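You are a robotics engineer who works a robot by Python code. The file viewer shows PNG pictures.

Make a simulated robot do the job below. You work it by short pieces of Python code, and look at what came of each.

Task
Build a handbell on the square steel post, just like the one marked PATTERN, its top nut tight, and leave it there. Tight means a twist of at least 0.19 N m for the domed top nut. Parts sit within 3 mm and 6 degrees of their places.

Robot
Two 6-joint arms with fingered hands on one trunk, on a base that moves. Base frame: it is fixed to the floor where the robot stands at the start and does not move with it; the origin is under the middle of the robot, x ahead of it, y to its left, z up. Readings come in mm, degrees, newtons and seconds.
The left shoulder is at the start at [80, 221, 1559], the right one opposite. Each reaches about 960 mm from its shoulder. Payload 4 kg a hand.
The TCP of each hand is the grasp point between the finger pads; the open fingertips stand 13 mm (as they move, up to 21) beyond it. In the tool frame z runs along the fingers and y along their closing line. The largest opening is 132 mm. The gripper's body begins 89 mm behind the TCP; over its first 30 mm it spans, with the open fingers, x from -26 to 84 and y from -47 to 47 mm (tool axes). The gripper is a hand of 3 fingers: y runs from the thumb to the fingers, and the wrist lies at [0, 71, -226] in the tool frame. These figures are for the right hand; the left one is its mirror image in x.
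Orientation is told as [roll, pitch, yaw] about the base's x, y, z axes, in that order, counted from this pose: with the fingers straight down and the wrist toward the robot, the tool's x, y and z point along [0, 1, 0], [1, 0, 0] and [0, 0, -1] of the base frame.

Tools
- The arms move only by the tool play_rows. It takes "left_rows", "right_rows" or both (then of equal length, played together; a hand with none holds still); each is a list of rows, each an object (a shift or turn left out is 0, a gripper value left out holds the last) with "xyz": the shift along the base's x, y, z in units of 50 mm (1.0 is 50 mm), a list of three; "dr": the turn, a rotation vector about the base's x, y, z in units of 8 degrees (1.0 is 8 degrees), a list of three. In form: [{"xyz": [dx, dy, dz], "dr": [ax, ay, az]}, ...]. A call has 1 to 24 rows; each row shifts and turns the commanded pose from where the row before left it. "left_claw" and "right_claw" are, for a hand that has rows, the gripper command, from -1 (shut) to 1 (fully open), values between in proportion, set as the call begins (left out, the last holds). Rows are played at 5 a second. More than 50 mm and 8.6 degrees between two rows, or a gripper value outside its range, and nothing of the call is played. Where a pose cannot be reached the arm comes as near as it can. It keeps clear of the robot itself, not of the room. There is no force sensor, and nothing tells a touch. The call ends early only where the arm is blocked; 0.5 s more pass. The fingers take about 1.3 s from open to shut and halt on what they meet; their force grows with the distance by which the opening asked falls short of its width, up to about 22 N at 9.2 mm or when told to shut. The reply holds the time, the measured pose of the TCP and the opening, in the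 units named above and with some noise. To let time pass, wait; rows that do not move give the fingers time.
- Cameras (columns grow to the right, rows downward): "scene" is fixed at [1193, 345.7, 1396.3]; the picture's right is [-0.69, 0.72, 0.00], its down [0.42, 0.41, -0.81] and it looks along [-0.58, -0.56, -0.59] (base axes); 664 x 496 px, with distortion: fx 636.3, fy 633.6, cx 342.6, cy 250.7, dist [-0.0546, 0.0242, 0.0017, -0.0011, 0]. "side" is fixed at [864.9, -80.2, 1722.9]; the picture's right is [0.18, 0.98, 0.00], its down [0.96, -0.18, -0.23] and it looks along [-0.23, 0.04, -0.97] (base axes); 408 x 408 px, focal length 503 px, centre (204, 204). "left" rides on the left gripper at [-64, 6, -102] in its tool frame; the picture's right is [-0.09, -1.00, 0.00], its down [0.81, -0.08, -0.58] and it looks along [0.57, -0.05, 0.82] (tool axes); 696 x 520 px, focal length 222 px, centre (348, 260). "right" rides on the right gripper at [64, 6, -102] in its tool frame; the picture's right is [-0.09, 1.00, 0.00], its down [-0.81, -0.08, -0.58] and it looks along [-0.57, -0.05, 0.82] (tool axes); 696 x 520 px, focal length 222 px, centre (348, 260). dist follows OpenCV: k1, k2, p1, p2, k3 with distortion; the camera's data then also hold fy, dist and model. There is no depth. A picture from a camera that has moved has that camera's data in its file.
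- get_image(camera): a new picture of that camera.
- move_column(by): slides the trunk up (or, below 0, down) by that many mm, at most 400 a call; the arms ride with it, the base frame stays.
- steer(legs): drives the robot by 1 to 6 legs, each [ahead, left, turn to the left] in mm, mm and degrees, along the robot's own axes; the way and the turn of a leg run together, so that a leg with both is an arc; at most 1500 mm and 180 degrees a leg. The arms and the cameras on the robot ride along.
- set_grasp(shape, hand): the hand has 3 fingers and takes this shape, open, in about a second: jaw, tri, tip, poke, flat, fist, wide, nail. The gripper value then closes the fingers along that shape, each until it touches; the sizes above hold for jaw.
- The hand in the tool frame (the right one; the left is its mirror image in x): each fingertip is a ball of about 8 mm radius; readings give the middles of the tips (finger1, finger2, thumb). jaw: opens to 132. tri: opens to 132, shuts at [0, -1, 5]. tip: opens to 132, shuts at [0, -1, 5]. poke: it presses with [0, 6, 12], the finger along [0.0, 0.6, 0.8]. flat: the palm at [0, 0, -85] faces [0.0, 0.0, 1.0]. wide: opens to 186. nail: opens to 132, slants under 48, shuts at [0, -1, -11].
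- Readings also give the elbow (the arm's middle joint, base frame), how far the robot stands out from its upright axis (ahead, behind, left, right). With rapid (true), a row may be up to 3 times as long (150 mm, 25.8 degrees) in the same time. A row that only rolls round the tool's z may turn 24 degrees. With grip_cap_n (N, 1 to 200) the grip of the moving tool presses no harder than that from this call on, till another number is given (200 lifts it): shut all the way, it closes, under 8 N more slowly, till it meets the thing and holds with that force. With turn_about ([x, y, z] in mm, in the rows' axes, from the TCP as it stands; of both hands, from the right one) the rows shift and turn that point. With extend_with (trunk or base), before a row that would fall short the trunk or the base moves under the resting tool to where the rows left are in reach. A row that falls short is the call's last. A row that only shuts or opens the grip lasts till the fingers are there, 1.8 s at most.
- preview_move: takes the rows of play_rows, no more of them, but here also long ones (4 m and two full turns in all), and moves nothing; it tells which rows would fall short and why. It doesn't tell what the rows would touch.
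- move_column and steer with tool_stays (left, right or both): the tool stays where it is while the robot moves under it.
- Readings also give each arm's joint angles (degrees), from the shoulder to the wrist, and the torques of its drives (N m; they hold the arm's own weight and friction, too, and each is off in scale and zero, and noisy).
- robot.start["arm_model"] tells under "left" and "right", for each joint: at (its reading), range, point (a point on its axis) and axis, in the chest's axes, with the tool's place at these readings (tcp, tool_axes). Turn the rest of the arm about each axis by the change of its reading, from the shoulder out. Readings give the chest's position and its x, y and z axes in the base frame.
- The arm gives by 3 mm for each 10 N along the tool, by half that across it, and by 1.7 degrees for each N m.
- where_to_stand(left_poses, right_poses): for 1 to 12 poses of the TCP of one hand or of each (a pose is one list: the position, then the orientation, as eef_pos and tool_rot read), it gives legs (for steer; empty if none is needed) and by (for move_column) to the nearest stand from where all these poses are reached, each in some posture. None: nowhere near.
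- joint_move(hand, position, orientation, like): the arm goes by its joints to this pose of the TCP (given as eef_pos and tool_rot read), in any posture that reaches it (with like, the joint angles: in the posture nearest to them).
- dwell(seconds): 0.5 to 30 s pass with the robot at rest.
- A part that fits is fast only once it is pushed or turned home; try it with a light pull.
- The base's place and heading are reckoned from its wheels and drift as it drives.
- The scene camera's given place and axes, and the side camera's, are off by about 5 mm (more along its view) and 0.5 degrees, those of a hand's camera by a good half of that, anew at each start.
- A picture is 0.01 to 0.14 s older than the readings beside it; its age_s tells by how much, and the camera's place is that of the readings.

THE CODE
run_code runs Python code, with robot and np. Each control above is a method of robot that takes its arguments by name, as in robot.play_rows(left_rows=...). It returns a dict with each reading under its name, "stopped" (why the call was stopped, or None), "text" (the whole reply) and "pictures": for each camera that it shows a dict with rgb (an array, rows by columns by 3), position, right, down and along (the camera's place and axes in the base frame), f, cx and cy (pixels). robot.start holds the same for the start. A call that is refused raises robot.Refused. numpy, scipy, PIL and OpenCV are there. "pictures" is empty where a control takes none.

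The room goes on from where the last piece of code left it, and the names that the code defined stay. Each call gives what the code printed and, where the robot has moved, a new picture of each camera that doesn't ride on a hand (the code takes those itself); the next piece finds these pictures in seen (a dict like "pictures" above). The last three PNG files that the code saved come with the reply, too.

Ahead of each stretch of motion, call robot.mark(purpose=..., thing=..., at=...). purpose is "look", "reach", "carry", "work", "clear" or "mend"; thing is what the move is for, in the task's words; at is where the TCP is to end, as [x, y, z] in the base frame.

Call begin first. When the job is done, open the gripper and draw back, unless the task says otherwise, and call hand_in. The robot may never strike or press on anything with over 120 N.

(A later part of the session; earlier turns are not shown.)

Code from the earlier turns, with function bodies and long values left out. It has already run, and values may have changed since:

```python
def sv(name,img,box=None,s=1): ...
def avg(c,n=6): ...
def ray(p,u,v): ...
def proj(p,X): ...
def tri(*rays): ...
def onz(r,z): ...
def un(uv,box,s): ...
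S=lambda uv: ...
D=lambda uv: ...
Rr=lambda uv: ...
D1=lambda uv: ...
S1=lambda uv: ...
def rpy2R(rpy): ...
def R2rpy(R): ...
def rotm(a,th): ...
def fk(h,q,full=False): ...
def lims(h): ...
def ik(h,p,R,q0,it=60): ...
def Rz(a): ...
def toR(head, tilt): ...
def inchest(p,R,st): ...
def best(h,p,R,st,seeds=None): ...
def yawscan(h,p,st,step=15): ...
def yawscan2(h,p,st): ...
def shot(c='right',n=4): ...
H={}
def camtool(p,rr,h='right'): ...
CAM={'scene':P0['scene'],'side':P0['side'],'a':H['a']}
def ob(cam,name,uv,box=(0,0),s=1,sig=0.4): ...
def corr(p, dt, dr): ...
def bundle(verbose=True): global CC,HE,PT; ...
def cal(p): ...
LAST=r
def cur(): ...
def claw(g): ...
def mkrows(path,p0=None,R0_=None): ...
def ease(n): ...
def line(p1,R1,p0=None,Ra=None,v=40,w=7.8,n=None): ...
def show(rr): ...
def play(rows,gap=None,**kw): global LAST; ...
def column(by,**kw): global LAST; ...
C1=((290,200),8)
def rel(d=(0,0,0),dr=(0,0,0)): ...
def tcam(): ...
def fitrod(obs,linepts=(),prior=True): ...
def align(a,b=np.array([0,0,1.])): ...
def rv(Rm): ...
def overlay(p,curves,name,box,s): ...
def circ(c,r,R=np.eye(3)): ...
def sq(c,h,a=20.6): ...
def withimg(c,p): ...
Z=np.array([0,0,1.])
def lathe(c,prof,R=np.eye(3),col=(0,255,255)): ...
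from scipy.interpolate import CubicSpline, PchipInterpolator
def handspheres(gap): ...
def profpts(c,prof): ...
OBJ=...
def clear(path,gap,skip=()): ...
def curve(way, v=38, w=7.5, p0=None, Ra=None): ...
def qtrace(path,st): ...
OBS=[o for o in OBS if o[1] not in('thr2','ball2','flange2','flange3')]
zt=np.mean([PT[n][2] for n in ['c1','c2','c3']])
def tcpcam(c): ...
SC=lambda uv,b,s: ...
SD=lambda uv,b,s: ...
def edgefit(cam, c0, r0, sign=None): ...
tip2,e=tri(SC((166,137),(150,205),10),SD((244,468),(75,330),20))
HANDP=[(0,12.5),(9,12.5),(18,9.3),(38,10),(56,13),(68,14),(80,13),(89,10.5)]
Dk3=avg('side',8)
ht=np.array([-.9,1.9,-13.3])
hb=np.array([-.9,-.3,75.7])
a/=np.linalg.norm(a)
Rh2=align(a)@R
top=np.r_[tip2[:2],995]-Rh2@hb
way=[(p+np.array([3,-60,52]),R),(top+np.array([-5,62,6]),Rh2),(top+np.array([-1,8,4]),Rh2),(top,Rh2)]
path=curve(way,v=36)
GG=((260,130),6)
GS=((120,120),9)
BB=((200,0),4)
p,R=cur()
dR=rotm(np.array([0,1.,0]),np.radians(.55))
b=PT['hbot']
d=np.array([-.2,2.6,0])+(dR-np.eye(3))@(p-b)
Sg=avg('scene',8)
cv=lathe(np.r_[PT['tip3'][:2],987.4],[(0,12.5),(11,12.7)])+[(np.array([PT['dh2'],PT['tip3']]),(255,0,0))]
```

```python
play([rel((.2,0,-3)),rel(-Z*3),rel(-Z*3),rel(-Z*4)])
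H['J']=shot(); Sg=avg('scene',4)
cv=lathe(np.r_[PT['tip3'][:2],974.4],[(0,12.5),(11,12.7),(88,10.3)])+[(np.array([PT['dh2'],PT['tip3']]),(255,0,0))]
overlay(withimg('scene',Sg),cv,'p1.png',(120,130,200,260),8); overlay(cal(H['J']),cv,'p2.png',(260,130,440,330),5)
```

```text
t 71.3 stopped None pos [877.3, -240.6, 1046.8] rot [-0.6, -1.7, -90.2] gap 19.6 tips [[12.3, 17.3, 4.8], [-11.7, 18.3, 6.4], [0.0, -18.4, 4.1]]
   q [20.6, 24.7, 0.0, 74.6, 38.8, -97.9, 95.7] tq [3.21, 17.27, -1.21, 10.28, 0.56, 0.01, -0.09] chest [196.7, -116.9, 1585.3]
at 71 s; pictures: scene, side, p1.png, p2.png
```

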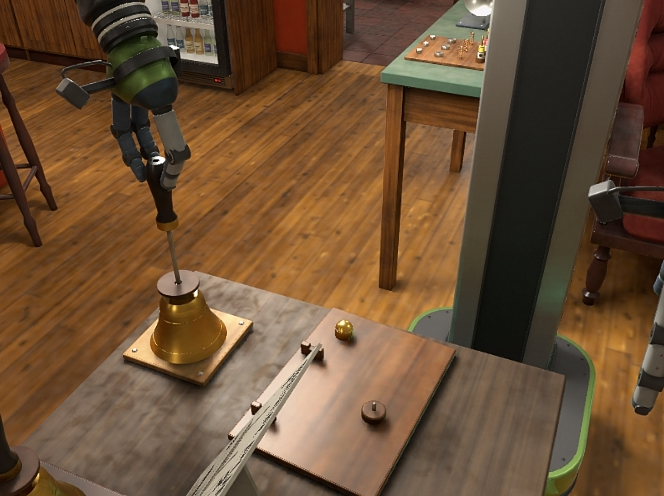

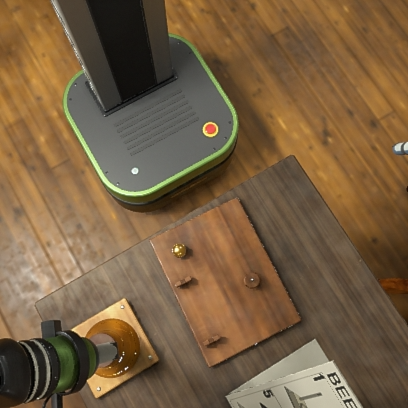

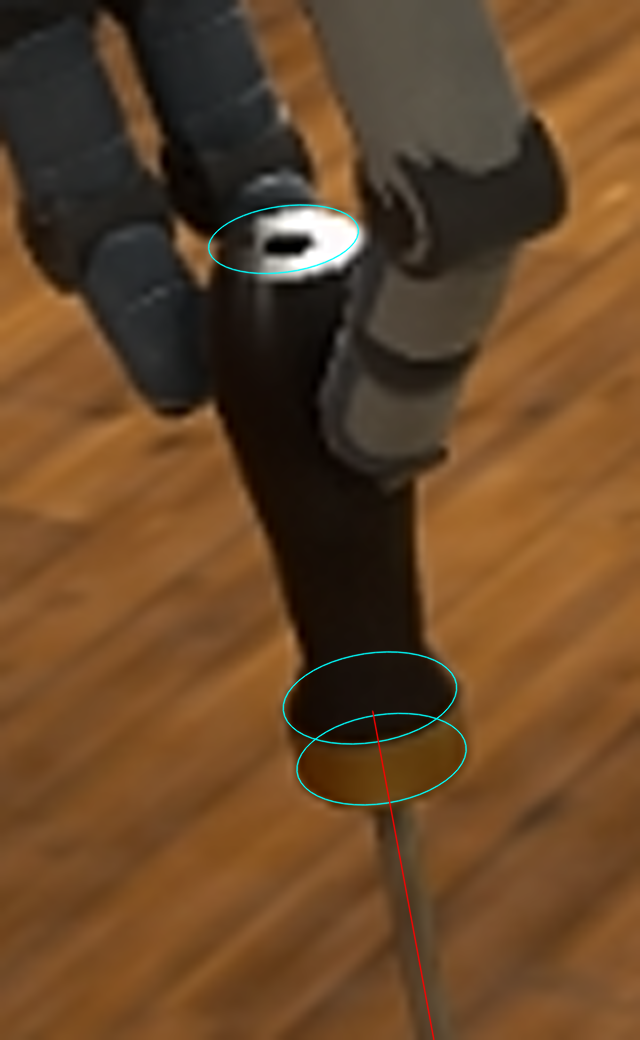

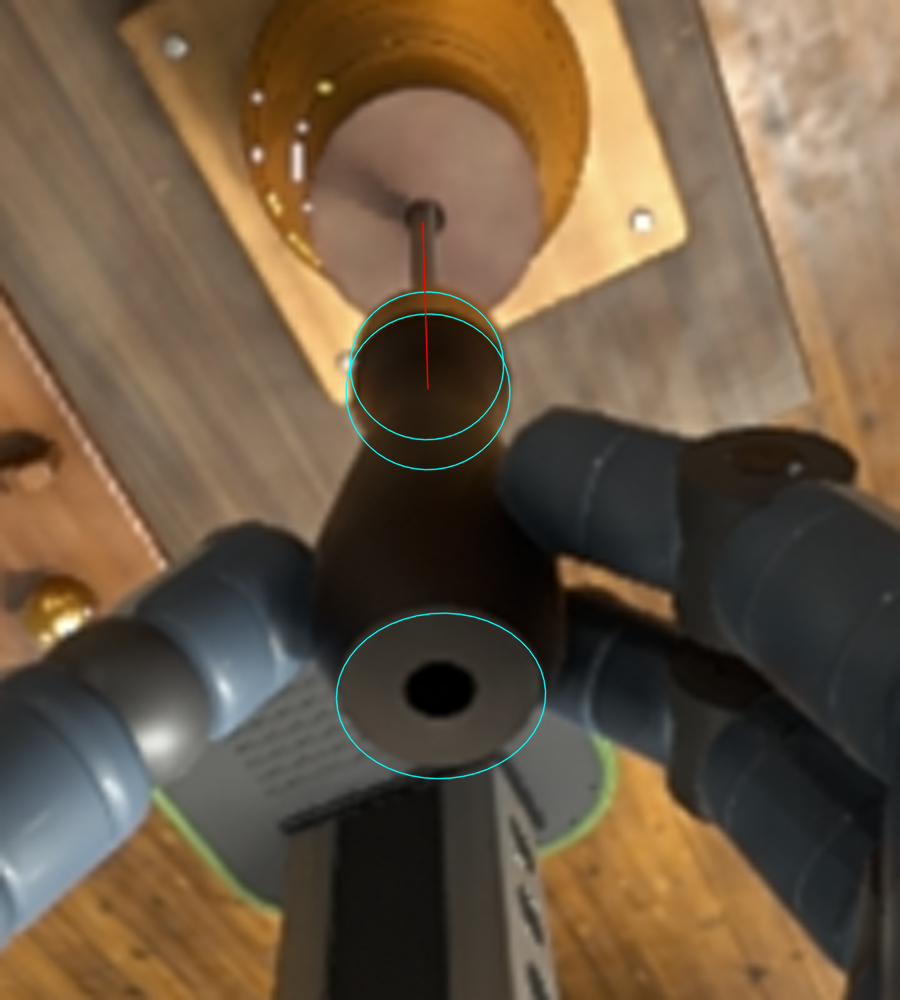

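```python
play([rel((0,0,-z)) for z in [7,11,14,14,14,12,8,5]])
H['K']=shot(); Sg=avg('scene',4)
cv=lathe(np.r_[PT['tip3'][:2],884.7],[(0,12.5),(88,10.3)])+[(np.array([PT['dh2'],PT['tip3']]),(255,0,0))]
overlay(withimg('scene',Sg),cv,'p1.png',(130,190,210,320),8); overlay(cal(H['K']),cv,'p2.png',(260,130,440,330),5)
```

```text
t 73.4 stopped None pos [877.1, -238.9, 962.6] rot [-0.6, -1.7, -90.2] gap 19.0 tips [[12.3, 17.3, 4.8], [-11.7, 18.3, 6.4], [0.0, -18.4, 4.1]]
   q [20.5, 26.1, 0.0, 58.1, 38.5, -86.0, 86.4] tq [2.31, 19.32, -0.6, 9.81, 0.68, 0.04, -0.1] chest [196.7, -117.0, 1585.3]
at 73 s; pictures: scene, side, p1.png, p2.png
```

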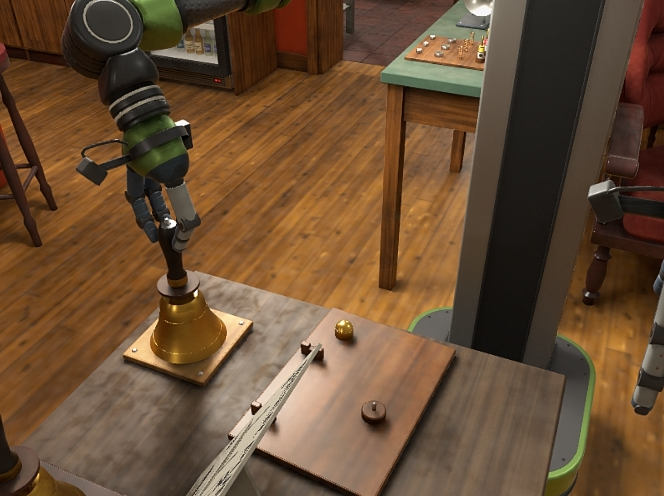

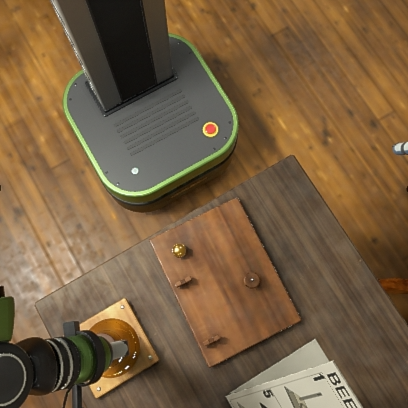

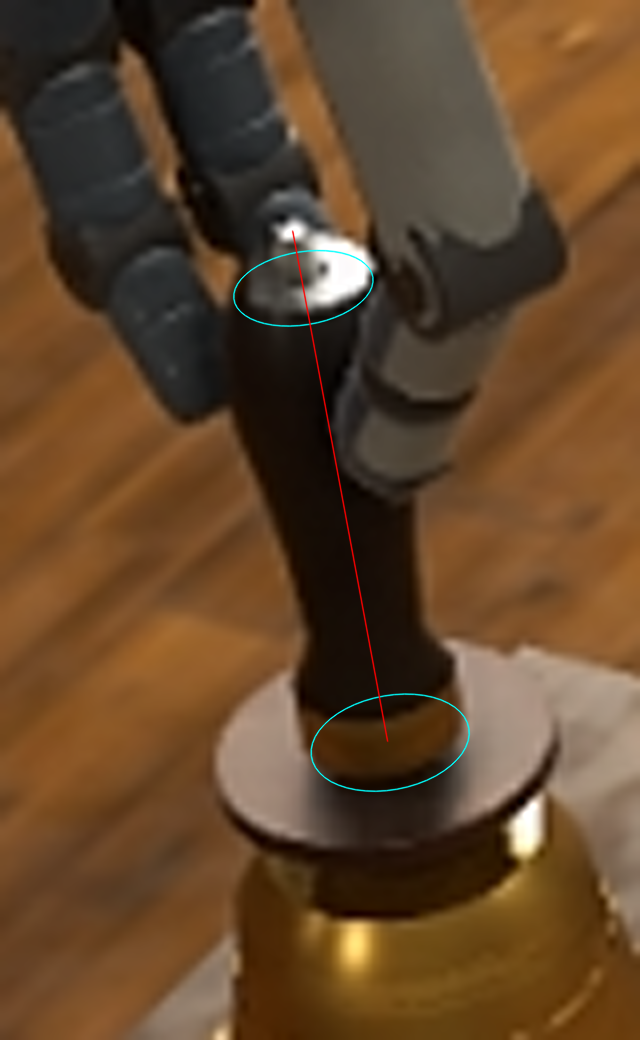

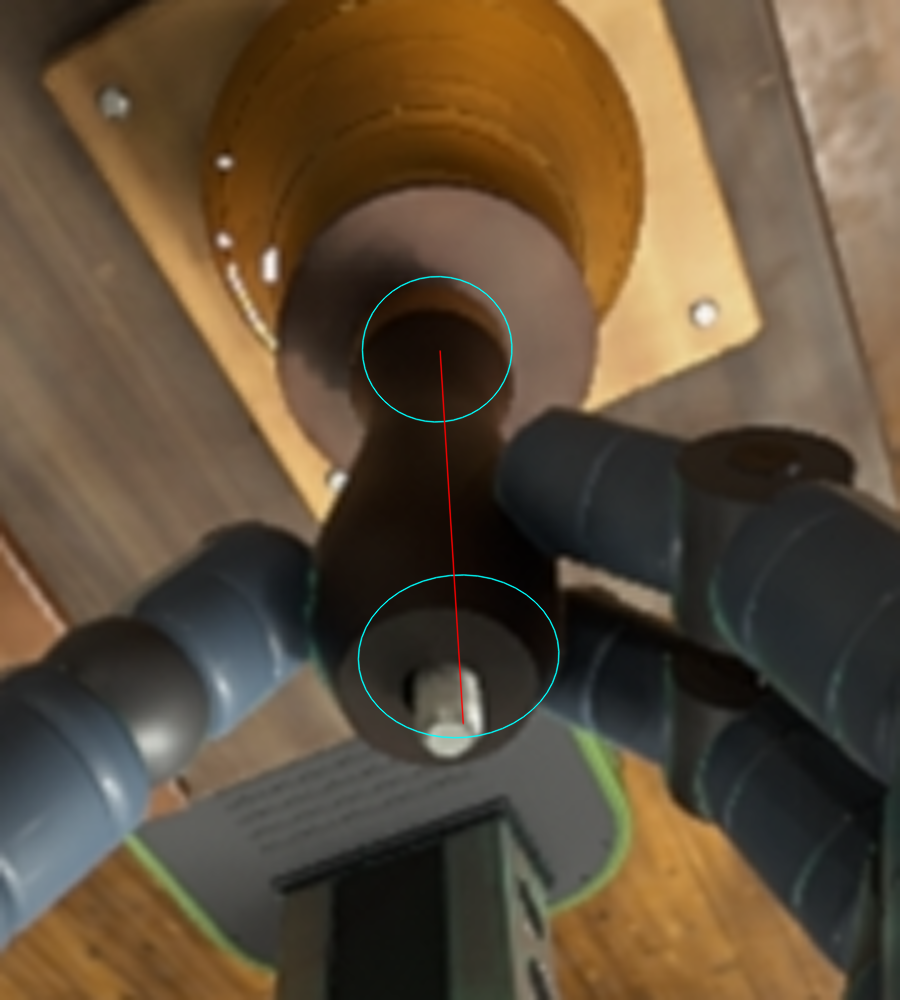

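```python
play([rel((-.2,-.6,-3)),rel((0,0,-2.5))])
H['L']=shot(); Sg=avg('scene',4)
overlay(withimg('scene',Sg),cv,'p1.png',(130,190,210,320),8); overlay(cal(H['L']),cv,'p2.png',(260,130,440,330),5)
```

```text
t 74.3 stopped None pos [877.1, -240.3, 961.1] rot [-0.5, -1.7, -90.2] gap 19.3 tips [[12.3, 17.3, 4.8], [-12.1, 17.5, 5.4], [0.0, -18.4, 4.1]]
   q [20.6, 26.2, 0.0, 57.4, 38.5, -85.5, 85.8] tq [3.17, 16.18, -0.69, 8.64, 0.37, -0.08, -0.08] chest [196.1, -116.8, 1585.3]
at 74 s; pictures: scene, side, p1.png, p2.png
```

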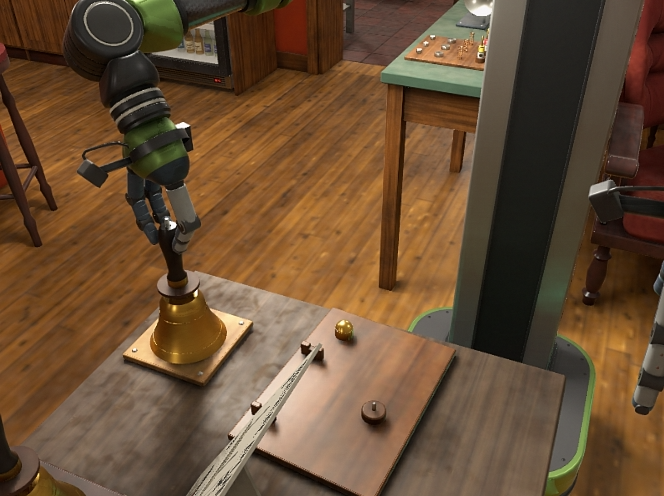

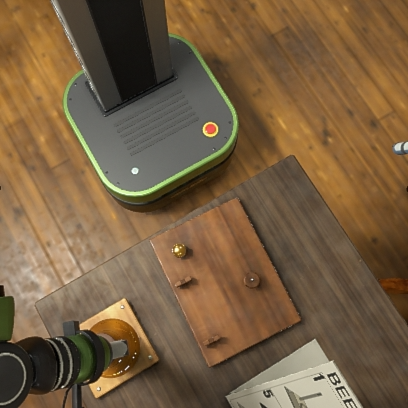

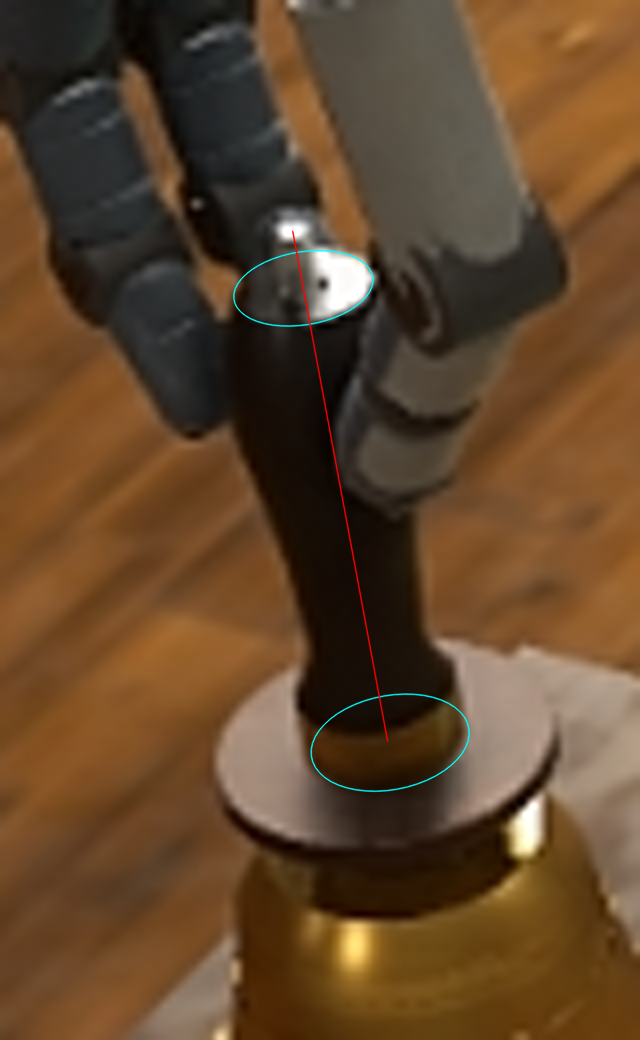

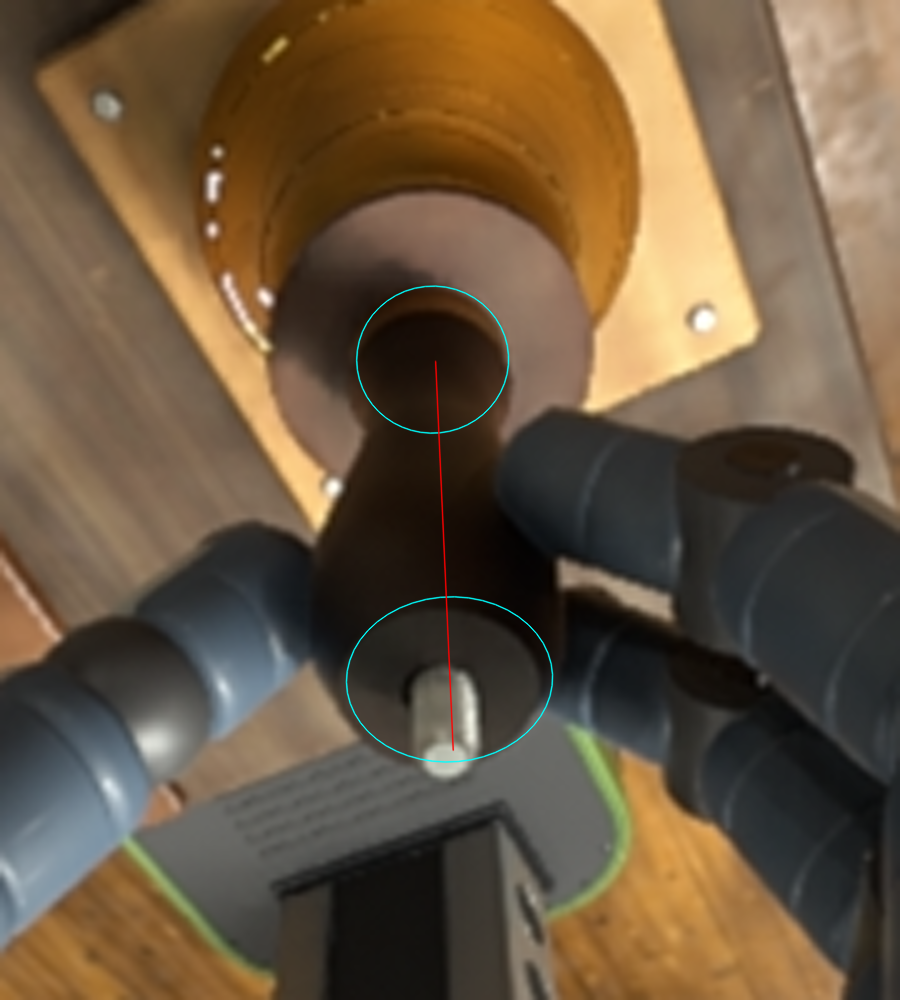

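```python
OBJ['handle']=profpts([877,-242,884.7],HANDP); OBJ['rest1']=profpts([783,-96,zt],[(0,15),(20,15)])
nutc=tri(SD((172,140),(160,235),9),SC((890,230),(270,310),12),ray(CC['c'],*un((365,1040),*C1)))[0]; print(nutc)
def yawR(y): return rpy2R([0,0,y])
def ycurve(way,v=38,w=14):
    # way: [(pos,yaw)], first is the start
    Y0=np.array([np.r_[a,b] for a,b in way],float)
    seg=np.maximum(np.linalg.norm(np.diff(Y0[:,:3],axis=0),axis=1)/v,np.abs(np.diff(Y0[:,3]))/w); s=np.r_[0,np.cumsum(seg)]
    f=PchipInterpolator(s,Y0); n=int(np.ceil(s[-1]+.9)); return [(y[:3],yawR(y[3])) for y in f(ease(n)*s[-1])]
stc=(196.3-2.8,-116.9-1,19.9,1585.3)
p,R=cur()
up=p+Z*42
Rn=yawR(125); gn=np.r_[nutc[:2],798.5]-Rn@np.array([-.3,1.5,4.7]); pre=gn+Z*35
path=ycurve([(up,-90),((835,-200,1000),-62),((760,-125,925),20),((733,-97,872),95),(pre,125)])
print(len(path),clear(path,44)); print(qtrace(path,stc)); print(clear(line(gn,Rn,pre,Rn,v=8),44))
print(robot.preview_move(right_rows=mkrows([(up,R)]+path))['text'])
for z_ in [984,995]:
    o=yawscan2('right',(877,-242,z_),stc); print([x for x in o if abs(x[0])<=45 or abs(x[0])==165])
```

```text
[726.82 -91.05 801.28]
17 {'bell': (106.3, 4), 'nut': (23.2, 16), 'handle': (14.3, 1), 'disc': (92.6, 5), 'post': (7.9, 1), 'rest1': (29.7, 16), 'rest2': (138.4, 10), 'peg': (108.2, 15), 'table': (36.7, 16), 'sheet': (151.1, 10)}
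[[  20.   24.   66.   40.  -95.   85.    0.]
 [  17.   24.   67.   39. -102.   77.    0.]
 [  15.   24.   67.   36. -109.   67.    0.]
 [  12.   24.   65.   33. -113.   57.    0.]
 [   9.   24.   62.   28. -115.   46.    9.]
 [   6.   25.   59.   21. -115.   34.   18.]
 [   3.   25.   56.   14. -115.   22.   20.]
 [  -0.   26.   52.    7. -115.   10.   15.]
 [  -3.   26.   50.   -1. -115.   -1.    6.]
 [  -6.   26.   48.   -8. -114.  -12.    0.]
 [  -9.   25.   48.  -15. -111.  -23.    0.]
 [ -11.   24.   49.  -22. -107.  -33.    0.]
 [ -13.   22.   50.  -27. -102.  -43.    0.]
 [ -15.   20.   51.  -32.  -95.  -52.    0.]
 [ -16.   18.   52.  -37.  -88.  -61.    0.]
 [ -17.   16.   51.  -40.  -79.  -69.    0.]
 [ -18.   15.   51.  -42.  -74.  -73.    0.]]
{'bell': (111.8, 5), 'nut': (9.0, 5), 'handle': (138.8, 0), 'disc': (124.5, 0), 'post': (149.2, 0), 'rest1': (19.1, 5), 'rest2': (137.8, 5), 'peg': (102.4, 5), 'table': (1.7, 5), 'sheet': (209.4, 5)}
right hand would fall short: row 6, 7, 8, 9, 10, 11, 12 (row 6: joint 5 at its end (1 is at the shoulder); short by 6.0 mm and 3.0 degrees; another posture of the arm reaches the last pose; with extend_with the robot looks for a place from which the rows are in reach)
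right fingertips at the last pose, as now bent (base frame): [[709.0, -86.0, 829.0], [728.0, -72.0, 828.0], [739.0, -108.0, 831.0]]
[(165, 78, -56, -150, 0), (45, 36, -109, -36, 0), (30, 30, -111, -21, 0), (15, 25, -111, -8, 0), (0, 25, -111, 5, 0), (-15, 29, -111, 19, 0), (-30, 35, -110, 33, 0), (-45, 42, -107, 47, 0), (-165, 79, -53, 167, 0)]
[(165, 80, -58, -151, 0), (45, 40, -112, -37, 0), (30, 35, -114, -22, 0), (15, 32, -115, -8, 3), (0, 31, -115, 5, 3), (-15, 34, -114, 20, 0), (-30, 39, -113, 34, 0), (-45, 45, -109, 48, 0), (-165, 81, -55, 167, 0)]
at 74 s; pictures: scene, side
```

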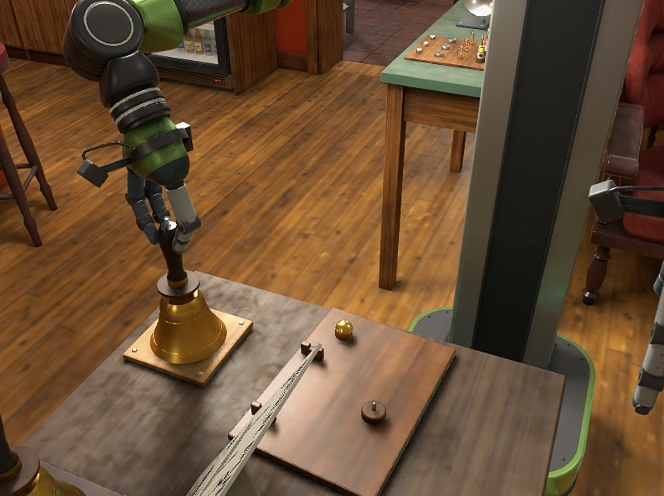

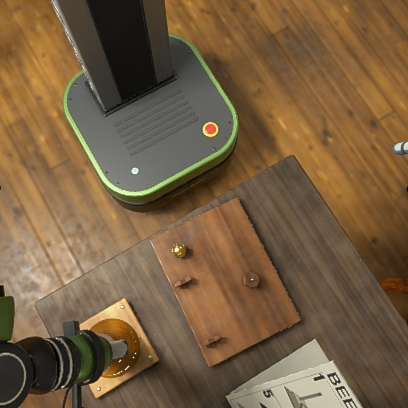

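```python
path=ycurve([(up,-90),((838,-200,998),-78),((795,-155,935),-35),((762,-120,893),30),((735,-97,868),95),(pre,125)],v=34)
print(len(path),clear(path,44)); print(qtrace(path,stc)[:,[2,4,6]].T)
print(robot.preview_move(right_rows=mkrows([(up,R)]+path))['text'])
```

```text
18 {'bell': (82.8, 4), 'nut': (23.2, 17), 'handle': (14.4, 1), 'disc': (68.1, 4), 'post': (7.4, 0), 'rest1': (29.7, 17), 'rest2': (121.8, 10), 'peg': (107.7, 16), 'table': (36.7, 17), 'sheet': (141.1, 11)}
[[  68.   71.   70.   64.   57.   51.   46.   42.   39.   37.   37.   39.   42.   45.   49.   51.   51.   51.]
 [ -93.  -96. -100. -103. -106. -108. -109. -110. -109. -108. -106. -105. -102.  -99.  -94.  -87.  -79.  -74.]
 [   0.    0.    0.    0.    0.    0.    0.    0.    0.    0.    0.    0.    0.    0.    0.    0.    0.    0.]]
every row is in reach
right fingertips at the last pose, as now bent (base frame): [[708.0, -86.0, 829.0], [728.0, -72.0, 828.0], [739.0, -108.0, 831.0]]
at 74 s; pictures: scene, side
```

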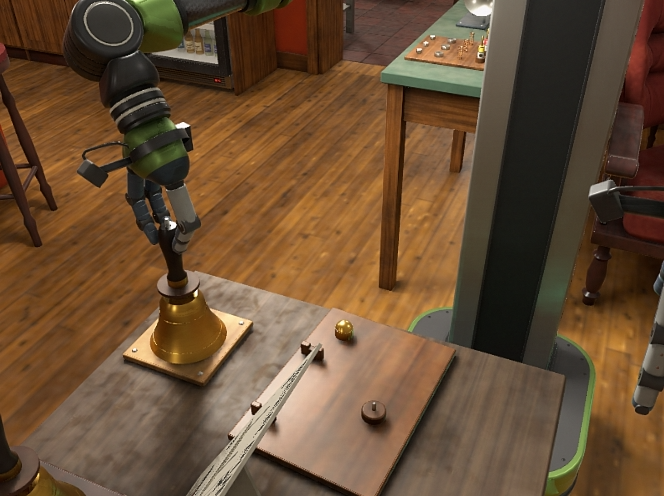

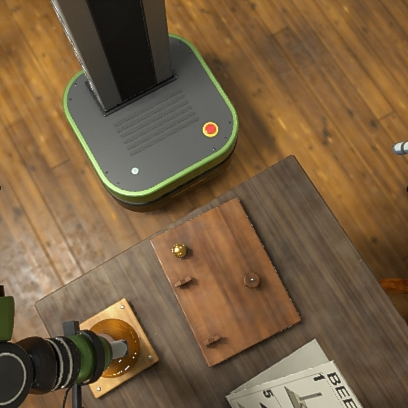

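```python
robot.mark(purpose='clear',thing='handle',at=[877,-241,1006])
play([rel((0,0,2)),rel(),rel((0,0,10)),rel((0,0,20)),rel((0,0,16))],gap=46)
H['M']=shot()
p,R=cur()
path=ycurve([(p,-90),((838,-200,1000),-78),((795,-155,935),-35),((762,-120,893),30),((735,-97,868),95),(pre,125)],v=34)
robot.mark(purpose='reach',thing='domed top nut',at=[float(v) for v in gn])
play(mkrows(path),rapid=True)
H['N']=shot(); Sk4=avg('scene',10); Dk4=avg('side',10)
NUTP=[(0,13),(14,13),(23,5)]
overlay(cal(H['N']),lathe([*nutc[:2],790],NUTP),'p1.png',(220,100,480,340),5)
sv('p2.png',H['M']['rgb'],(240,100,460,320),5)
sv('p3.png',Sk4['rgb'],(130,200,240,375),7)
```

```text
t 76.0 stopped None pos [877.9, -238.8, 1006.5] rot [-0.6, -1.7, -90.2] gap 46.0 tips [[11.8, 31.3, 4.7], [-13.0, 30.8, 5.1], [-0.8, -31.5, 4.0]]
   q [20.5, 24.9, 0.0, 67.2, 38.4, -92.2, 91.2] tq [3.69, 17.33, -0.87, 11.0, 0.66, -0.1, -0.07] chest [196.7, -116.8, 1585.3]
t 80.8 stopped None pos [728.9, -93.6, 836.5] rot [0.0, 0.1, 125.3] gap 46.1 tips [[11.8, 31.3, 4.7], [-13.0, 30.8, 5.1], [-0.8, -31.5, 4.0]]
   q [-17.4, 14.8, 0.0, 52.4, -42.2, -73.8, -73.3] tq [3.27, 12.18, -0.8, 8.99, -0.85, -0.35, -0.07] chest [193.7, -117.3, 1585.8]
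at 81 s; pictures: scene, side, p1.png, p2.png, p3.png
```

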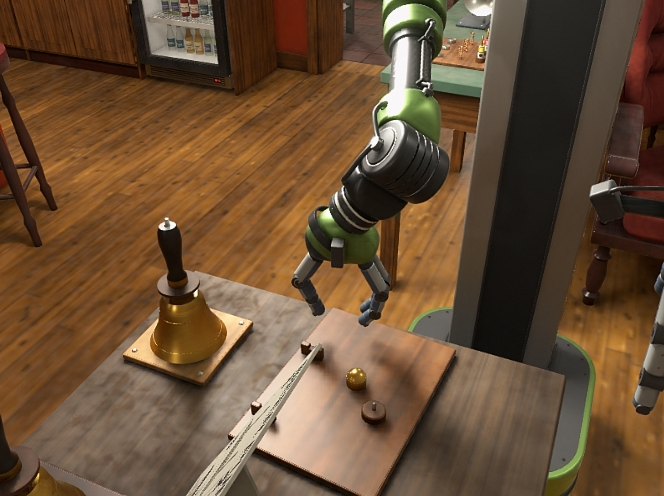

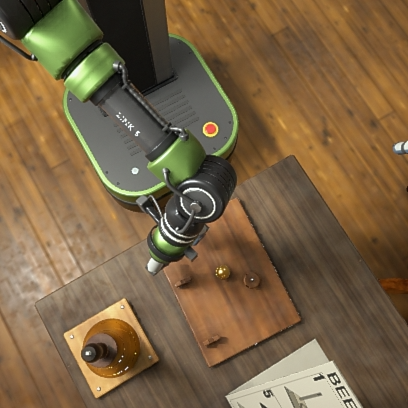

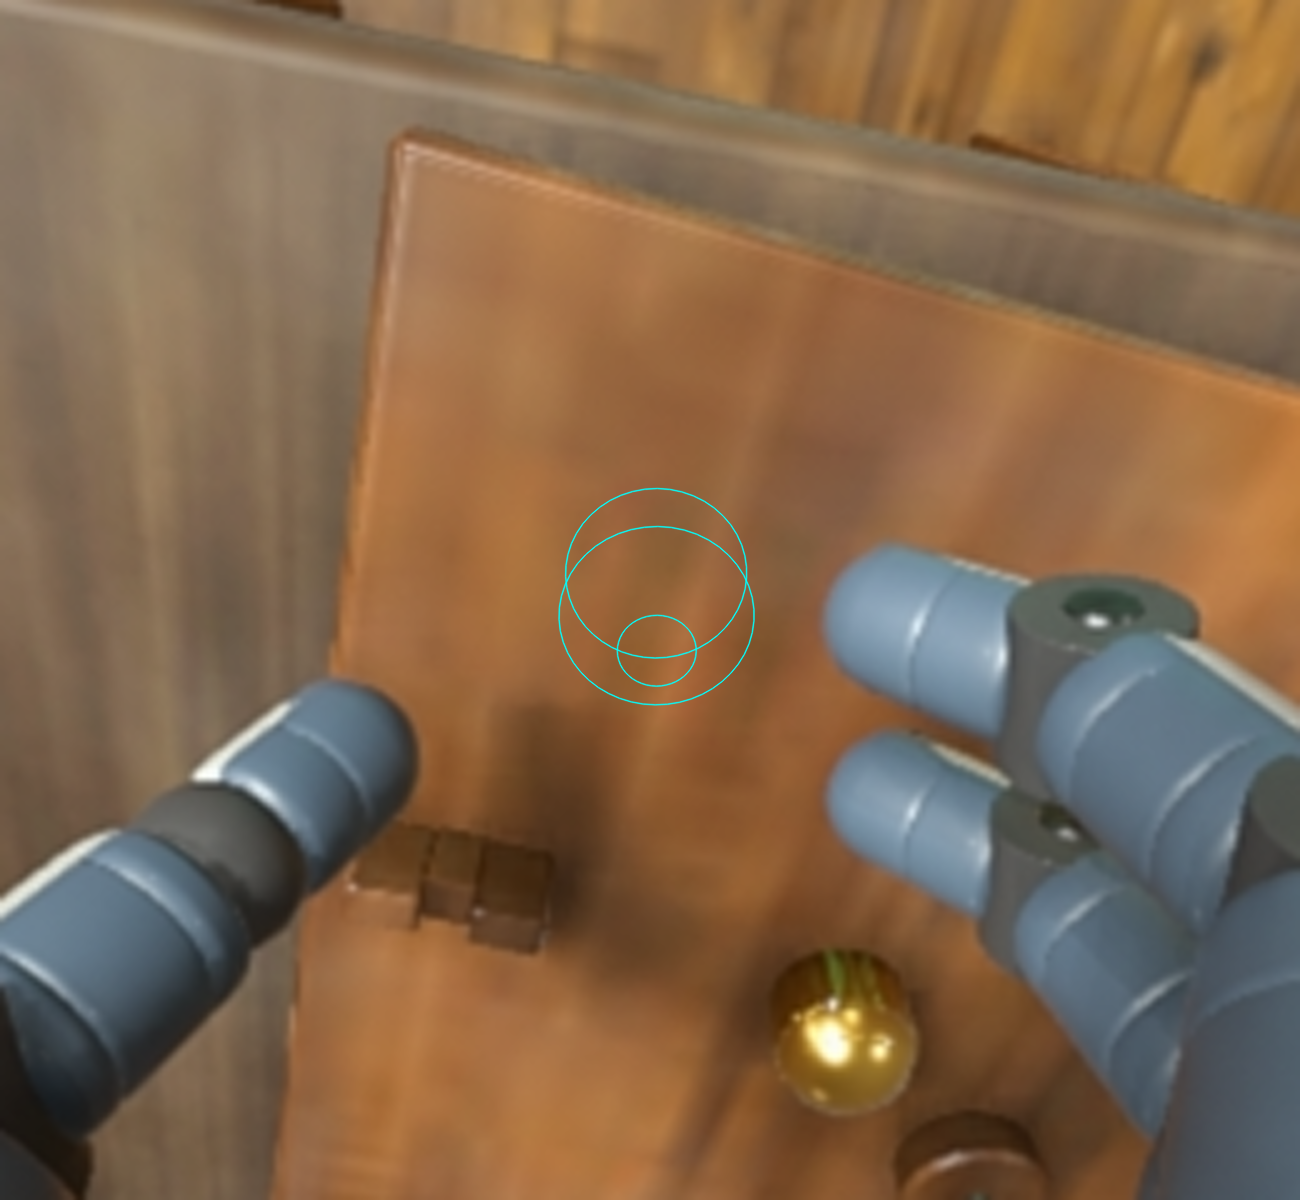

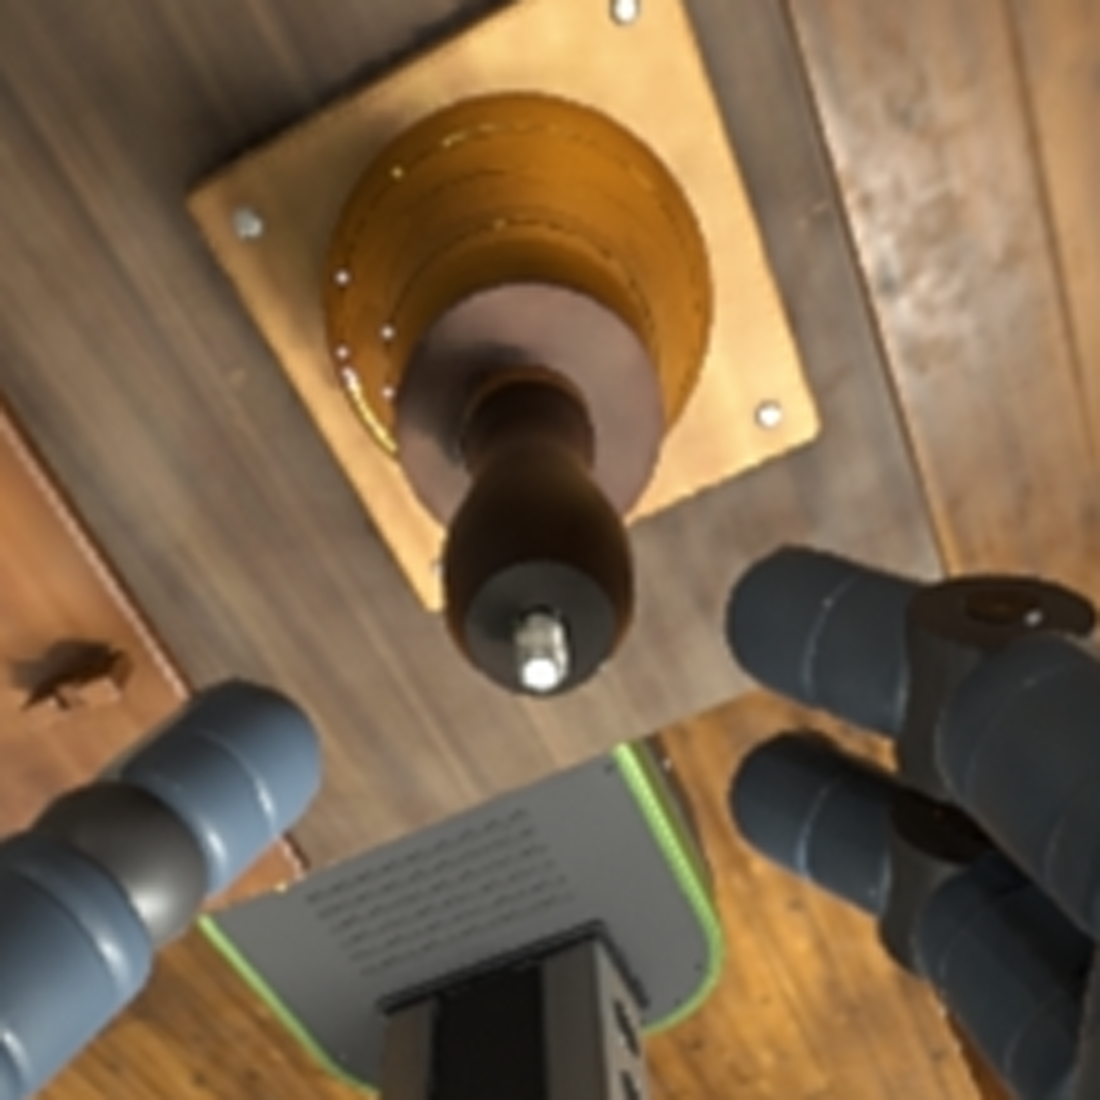

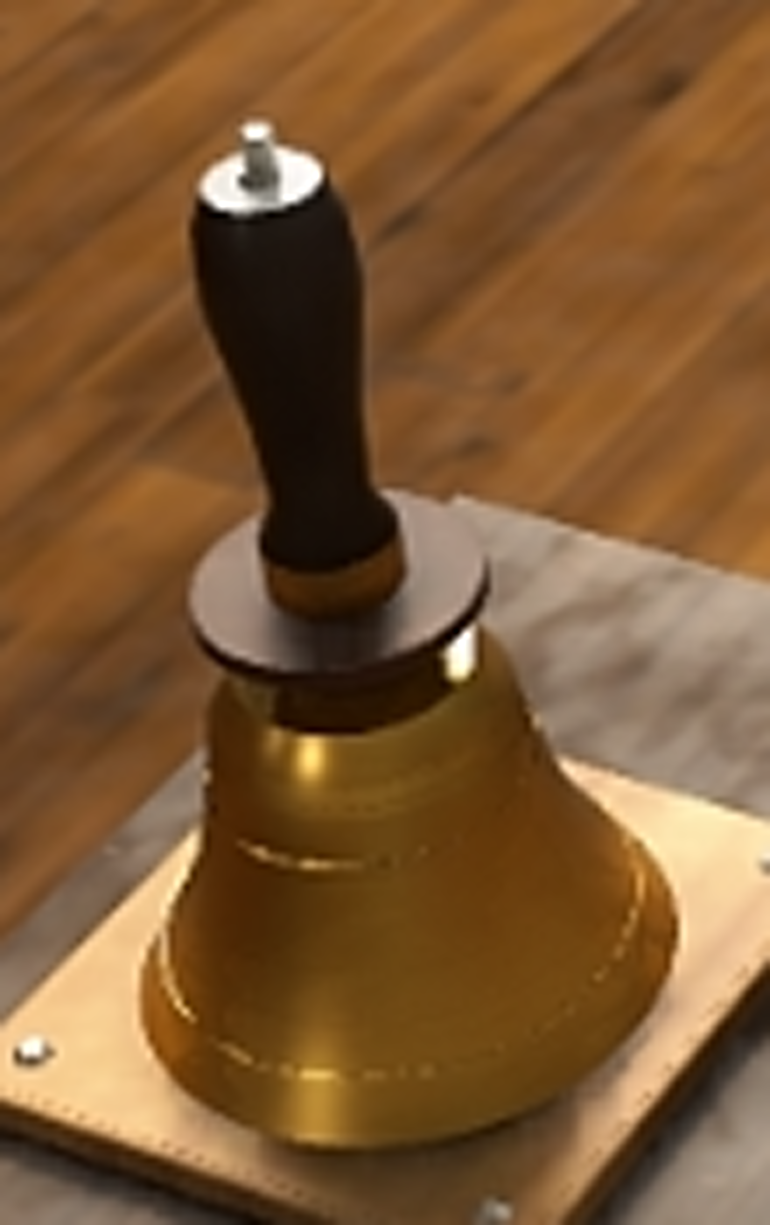

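```python
print(LAST['text'])
sv('p1.png',Sk4['rgb'],(336,358,376,398),20); sv('p2.png',Dk4['rgb'],(206,256,238,288),25); sv('p3.png',H['N']['rgb'],(365,280,413,332),18)
```

```text
time: 80.8
left_eef_pos: [743.0, 282.6, 1042.1]
left_tool_rot: [0.0, 0.2, 20.1]
left_finger_gap: 131.9
left_shape: jaw
left_fingertips: [[-11.7, 74.2, 3.8], [11.9, 73.9, 4.2], [-0.1, -74.6, 3.6]]
left_joint angles: [-2.9, 52.8, 0.0, 23.2, 2.1, -116.0, 3.2]
left_joint torques: [-0.56, 22.74, -1.05, 6.88, 0.3, -0.66, -0.09]
left_elbow: [496.5, 211.4, 1386.8]
right_eef_pos: [728.9, -93.6, 836.5]
right_tool_rot: [0.0, 0.1, 125.3]
right_finger_gap: 46.1
right_shape: jaw
right_fingertips: [[11.8, 31.3, 4.7], [-13.0, 30.8, 5.1], [-0.8, -31.5, 4.0]]
right_joint angles: [-17.4, 14.8, 0.0, 52.4, -42.2, -73.8, -73.3]
right_joint torques: [3.27, 12.18, -0.8, 8.99, -0.85, -0.35, -0.07]
right_elbow: [446.1, -218.4, 1231.6]
right joints allow a turn about the tool's z of: [60.0, -80.0]
trunk travel left (down, up): [-838.0, 2.0]
robot x, y, heading: [190.4, -117.3, 19.9]
stands out: [784.0, 290.0, 296.0, 310.0]
chest position: [193.7, -117.3, 1585.8]
chest axes: [[0.9398, 0.3418, -0.0033], [-0.3418, 0.9398, -0.0002], [0.003, 0.0013, 1.0]]
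at 81 s; pictures: p1.png, p2.png, p3.png
```

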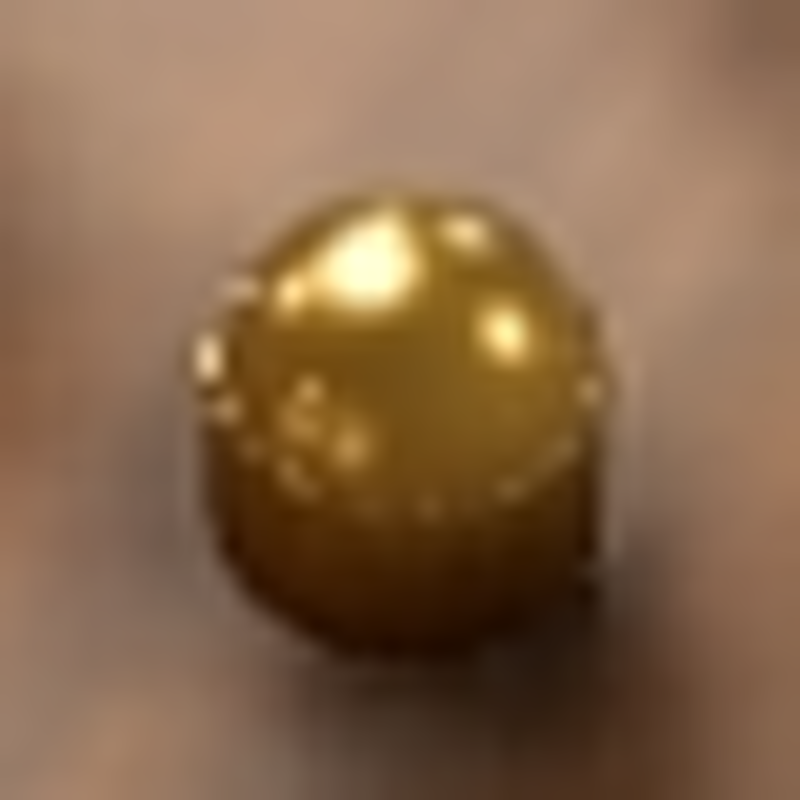

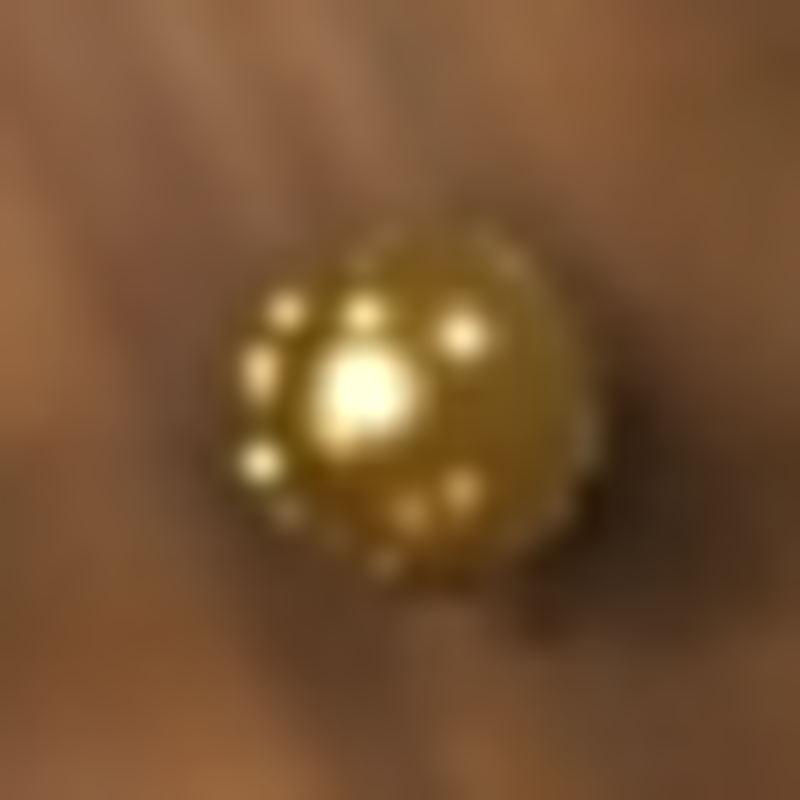

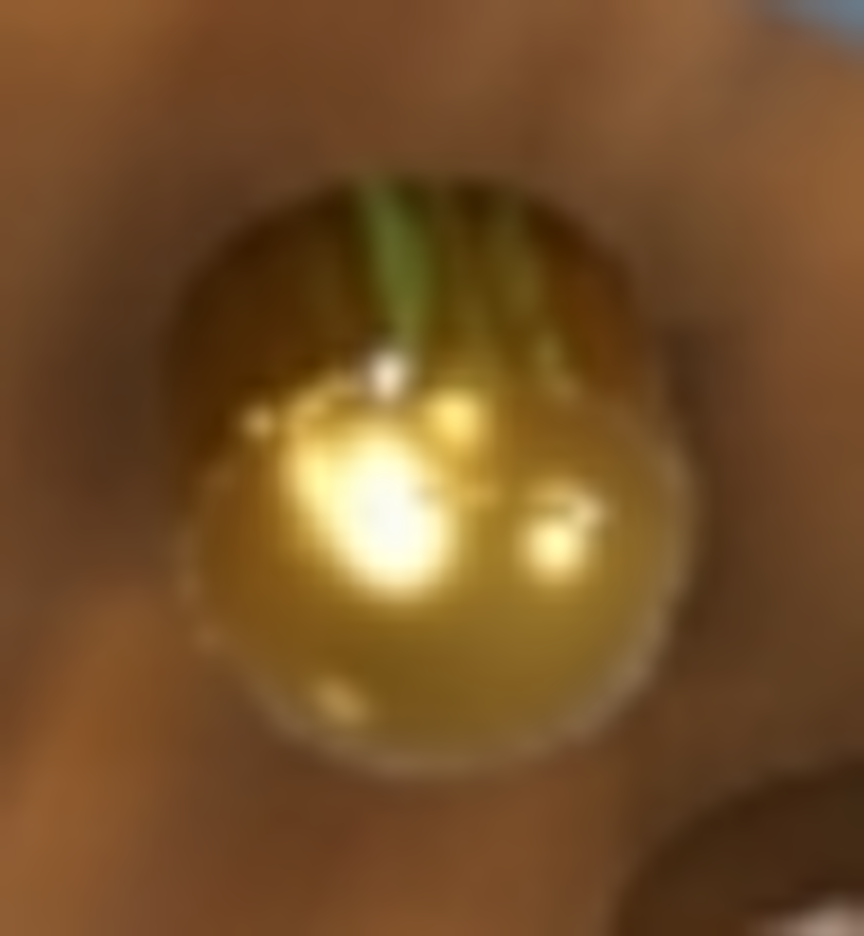

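```python
CAM['N']=H['N']
ob('N','nut2',(438,522),(365,280),18,.6);ob('scene','nut2',(408,365),(336,358),20,.4);ob('side','nut2',(415,400),(206,256),25,.3);ob('N','c1',(403,146),(220,100),5,1.)
CAM['M']=H['M']; MM=((240,100),5)
ob('M','s2',(247,224),*MM);ob('M','s4',(768,413),*MM);ob('M','s3',(624,9),*MM);ob('M','tip4',(540,673),*MM,.5);ob('scene','tip4',(256,133),(130,200),7,.3)
bundle(False); print(PT['nut2'],PT['tip4'],PT['tip3'],np.mean([PT[n][2] for n in ['c1','c2','c3']]))
nutc=PT['nut2'].copy(); OBJ['nut']=profpts([*nutc[:2],zt],[(0,13),(16,13),(22,9),(25,2)])
overlay(CC['N'],lathe([*nutc[:2],789],[(0,13),(15,13),(24,3)]),'p1.png',(365,280,413,332),14)
overlay(withimg('scene',Sk4),lathe([*nutc[:2],789],[(0,13),(15,13),(24,3)]),'p2.png',(336,358,376,398),16)
for yw in [150,165,175,185]:
    for cz in [1585,1555]:
        print(yw,cz,[np.round(q) for q in best('right',(*nutc[:2],803),yawR(yw),(*stc[:3],cz),seeds=[[-17,15,50,-40,-50,-90]])],[np.round(q) for q in best('right',(*nutc[:2],835),yawR(yw),(*stc[:3],cz),seeds=[[-17,15,50,-40,-50,-90]])])
    print(clear([(np.r_[nutc[:2],803.],yawR(yw))],44))
sv('p3.png',Dk4['rgb'],(75,330,130,375),18)
```

```text
[780.77 -19.23 802.46] [ 876.32 -242.13  983.1 ] [ 876.45 -242.42  983.1 ] 788.3560174036714
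150 1585 [] [array([-20.,  34.,  19., -51., -50., -77.])]
150 1555 [array([-20.,  37.,  12., -54., -48., -73.])] [array([-20.,  25.,  41., -44., -59., -89.])]
{'bell': (151.6, 0), 'nut': (8.5, 0), 'handle': (184.4, 0), 'disc': (169.6, 0), 'post': (194.3, 0), 'rest1': (40.8, 0), 'rest2': (62.1, 0), 'peg': (29.3, 0), 'table': (1.5, 0), 'sheet': (145.5, 0)}
165 1585 [] [array([-19.,  26.,  33., -48., -44., -95.])]
165 1555 [array([-19.,  27.,  32., -48., -44., -94.])] [array([ -19.,   21.,   48.,  -42.,  -51., -104.])]
{'bell': (161.3, 0), 'nut': (8.5, 0), 'handle': (169.8, 0), 'disc': (156.7, 0), 'post': (179.4, 0), 'rest1': (50.1, 0), 'rest2': (61.2, 0), 'peg': (37.5, 0), 'table': (1.5, 0), 'sheet': (138.9, 0)}
175 1585 [] [array([ -18.,   23.,   38.,  -44.,  -39., -107.])]
175 1555 [array([ -18.,   24.,   37.,  -45.,  -38., -107.])] [array([ -18.,   19.,   51.,  -38.,  -45., -116.])]
{'bell': (154.2, 0), 'nut': (8.5, 0), 'handle': (161.2, 0), 'disc': (148.2, 0), 'post': (170.8, 0), 'rest1': (51.6, 0), 'rest2': (63.0, 0), 'peg': (32.4, 0), 'table': (1.5, 0), 'sheet': (136.3, 0)}
185 1585 [array([-17.,  34.,  12., -64., -22., -93.])] [array([ -17.,   21.,   41.,  -38.,  -33., -122.])]
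185 1555 [array([ -17.,   22.,   40.,  -38.,  -33., -121.])] [array([ -17.,   17.,   53.,  -32.,  -40., -129.])]
{'bell': (147.7, 0), 'nut': (8.5, 0), 'handle': (154.3, 0), 'disc': (141.3, 0), 'post': (164.0, 0), 'rest1': (46.0, 0), 'rest2': (66.6, 0), 'peg': (27.0, 0), 'table': (1.5, 0), 'sheet': (135.5, 0)}
at 81 s; pictures: p1.png, p2.png, p3.png
```

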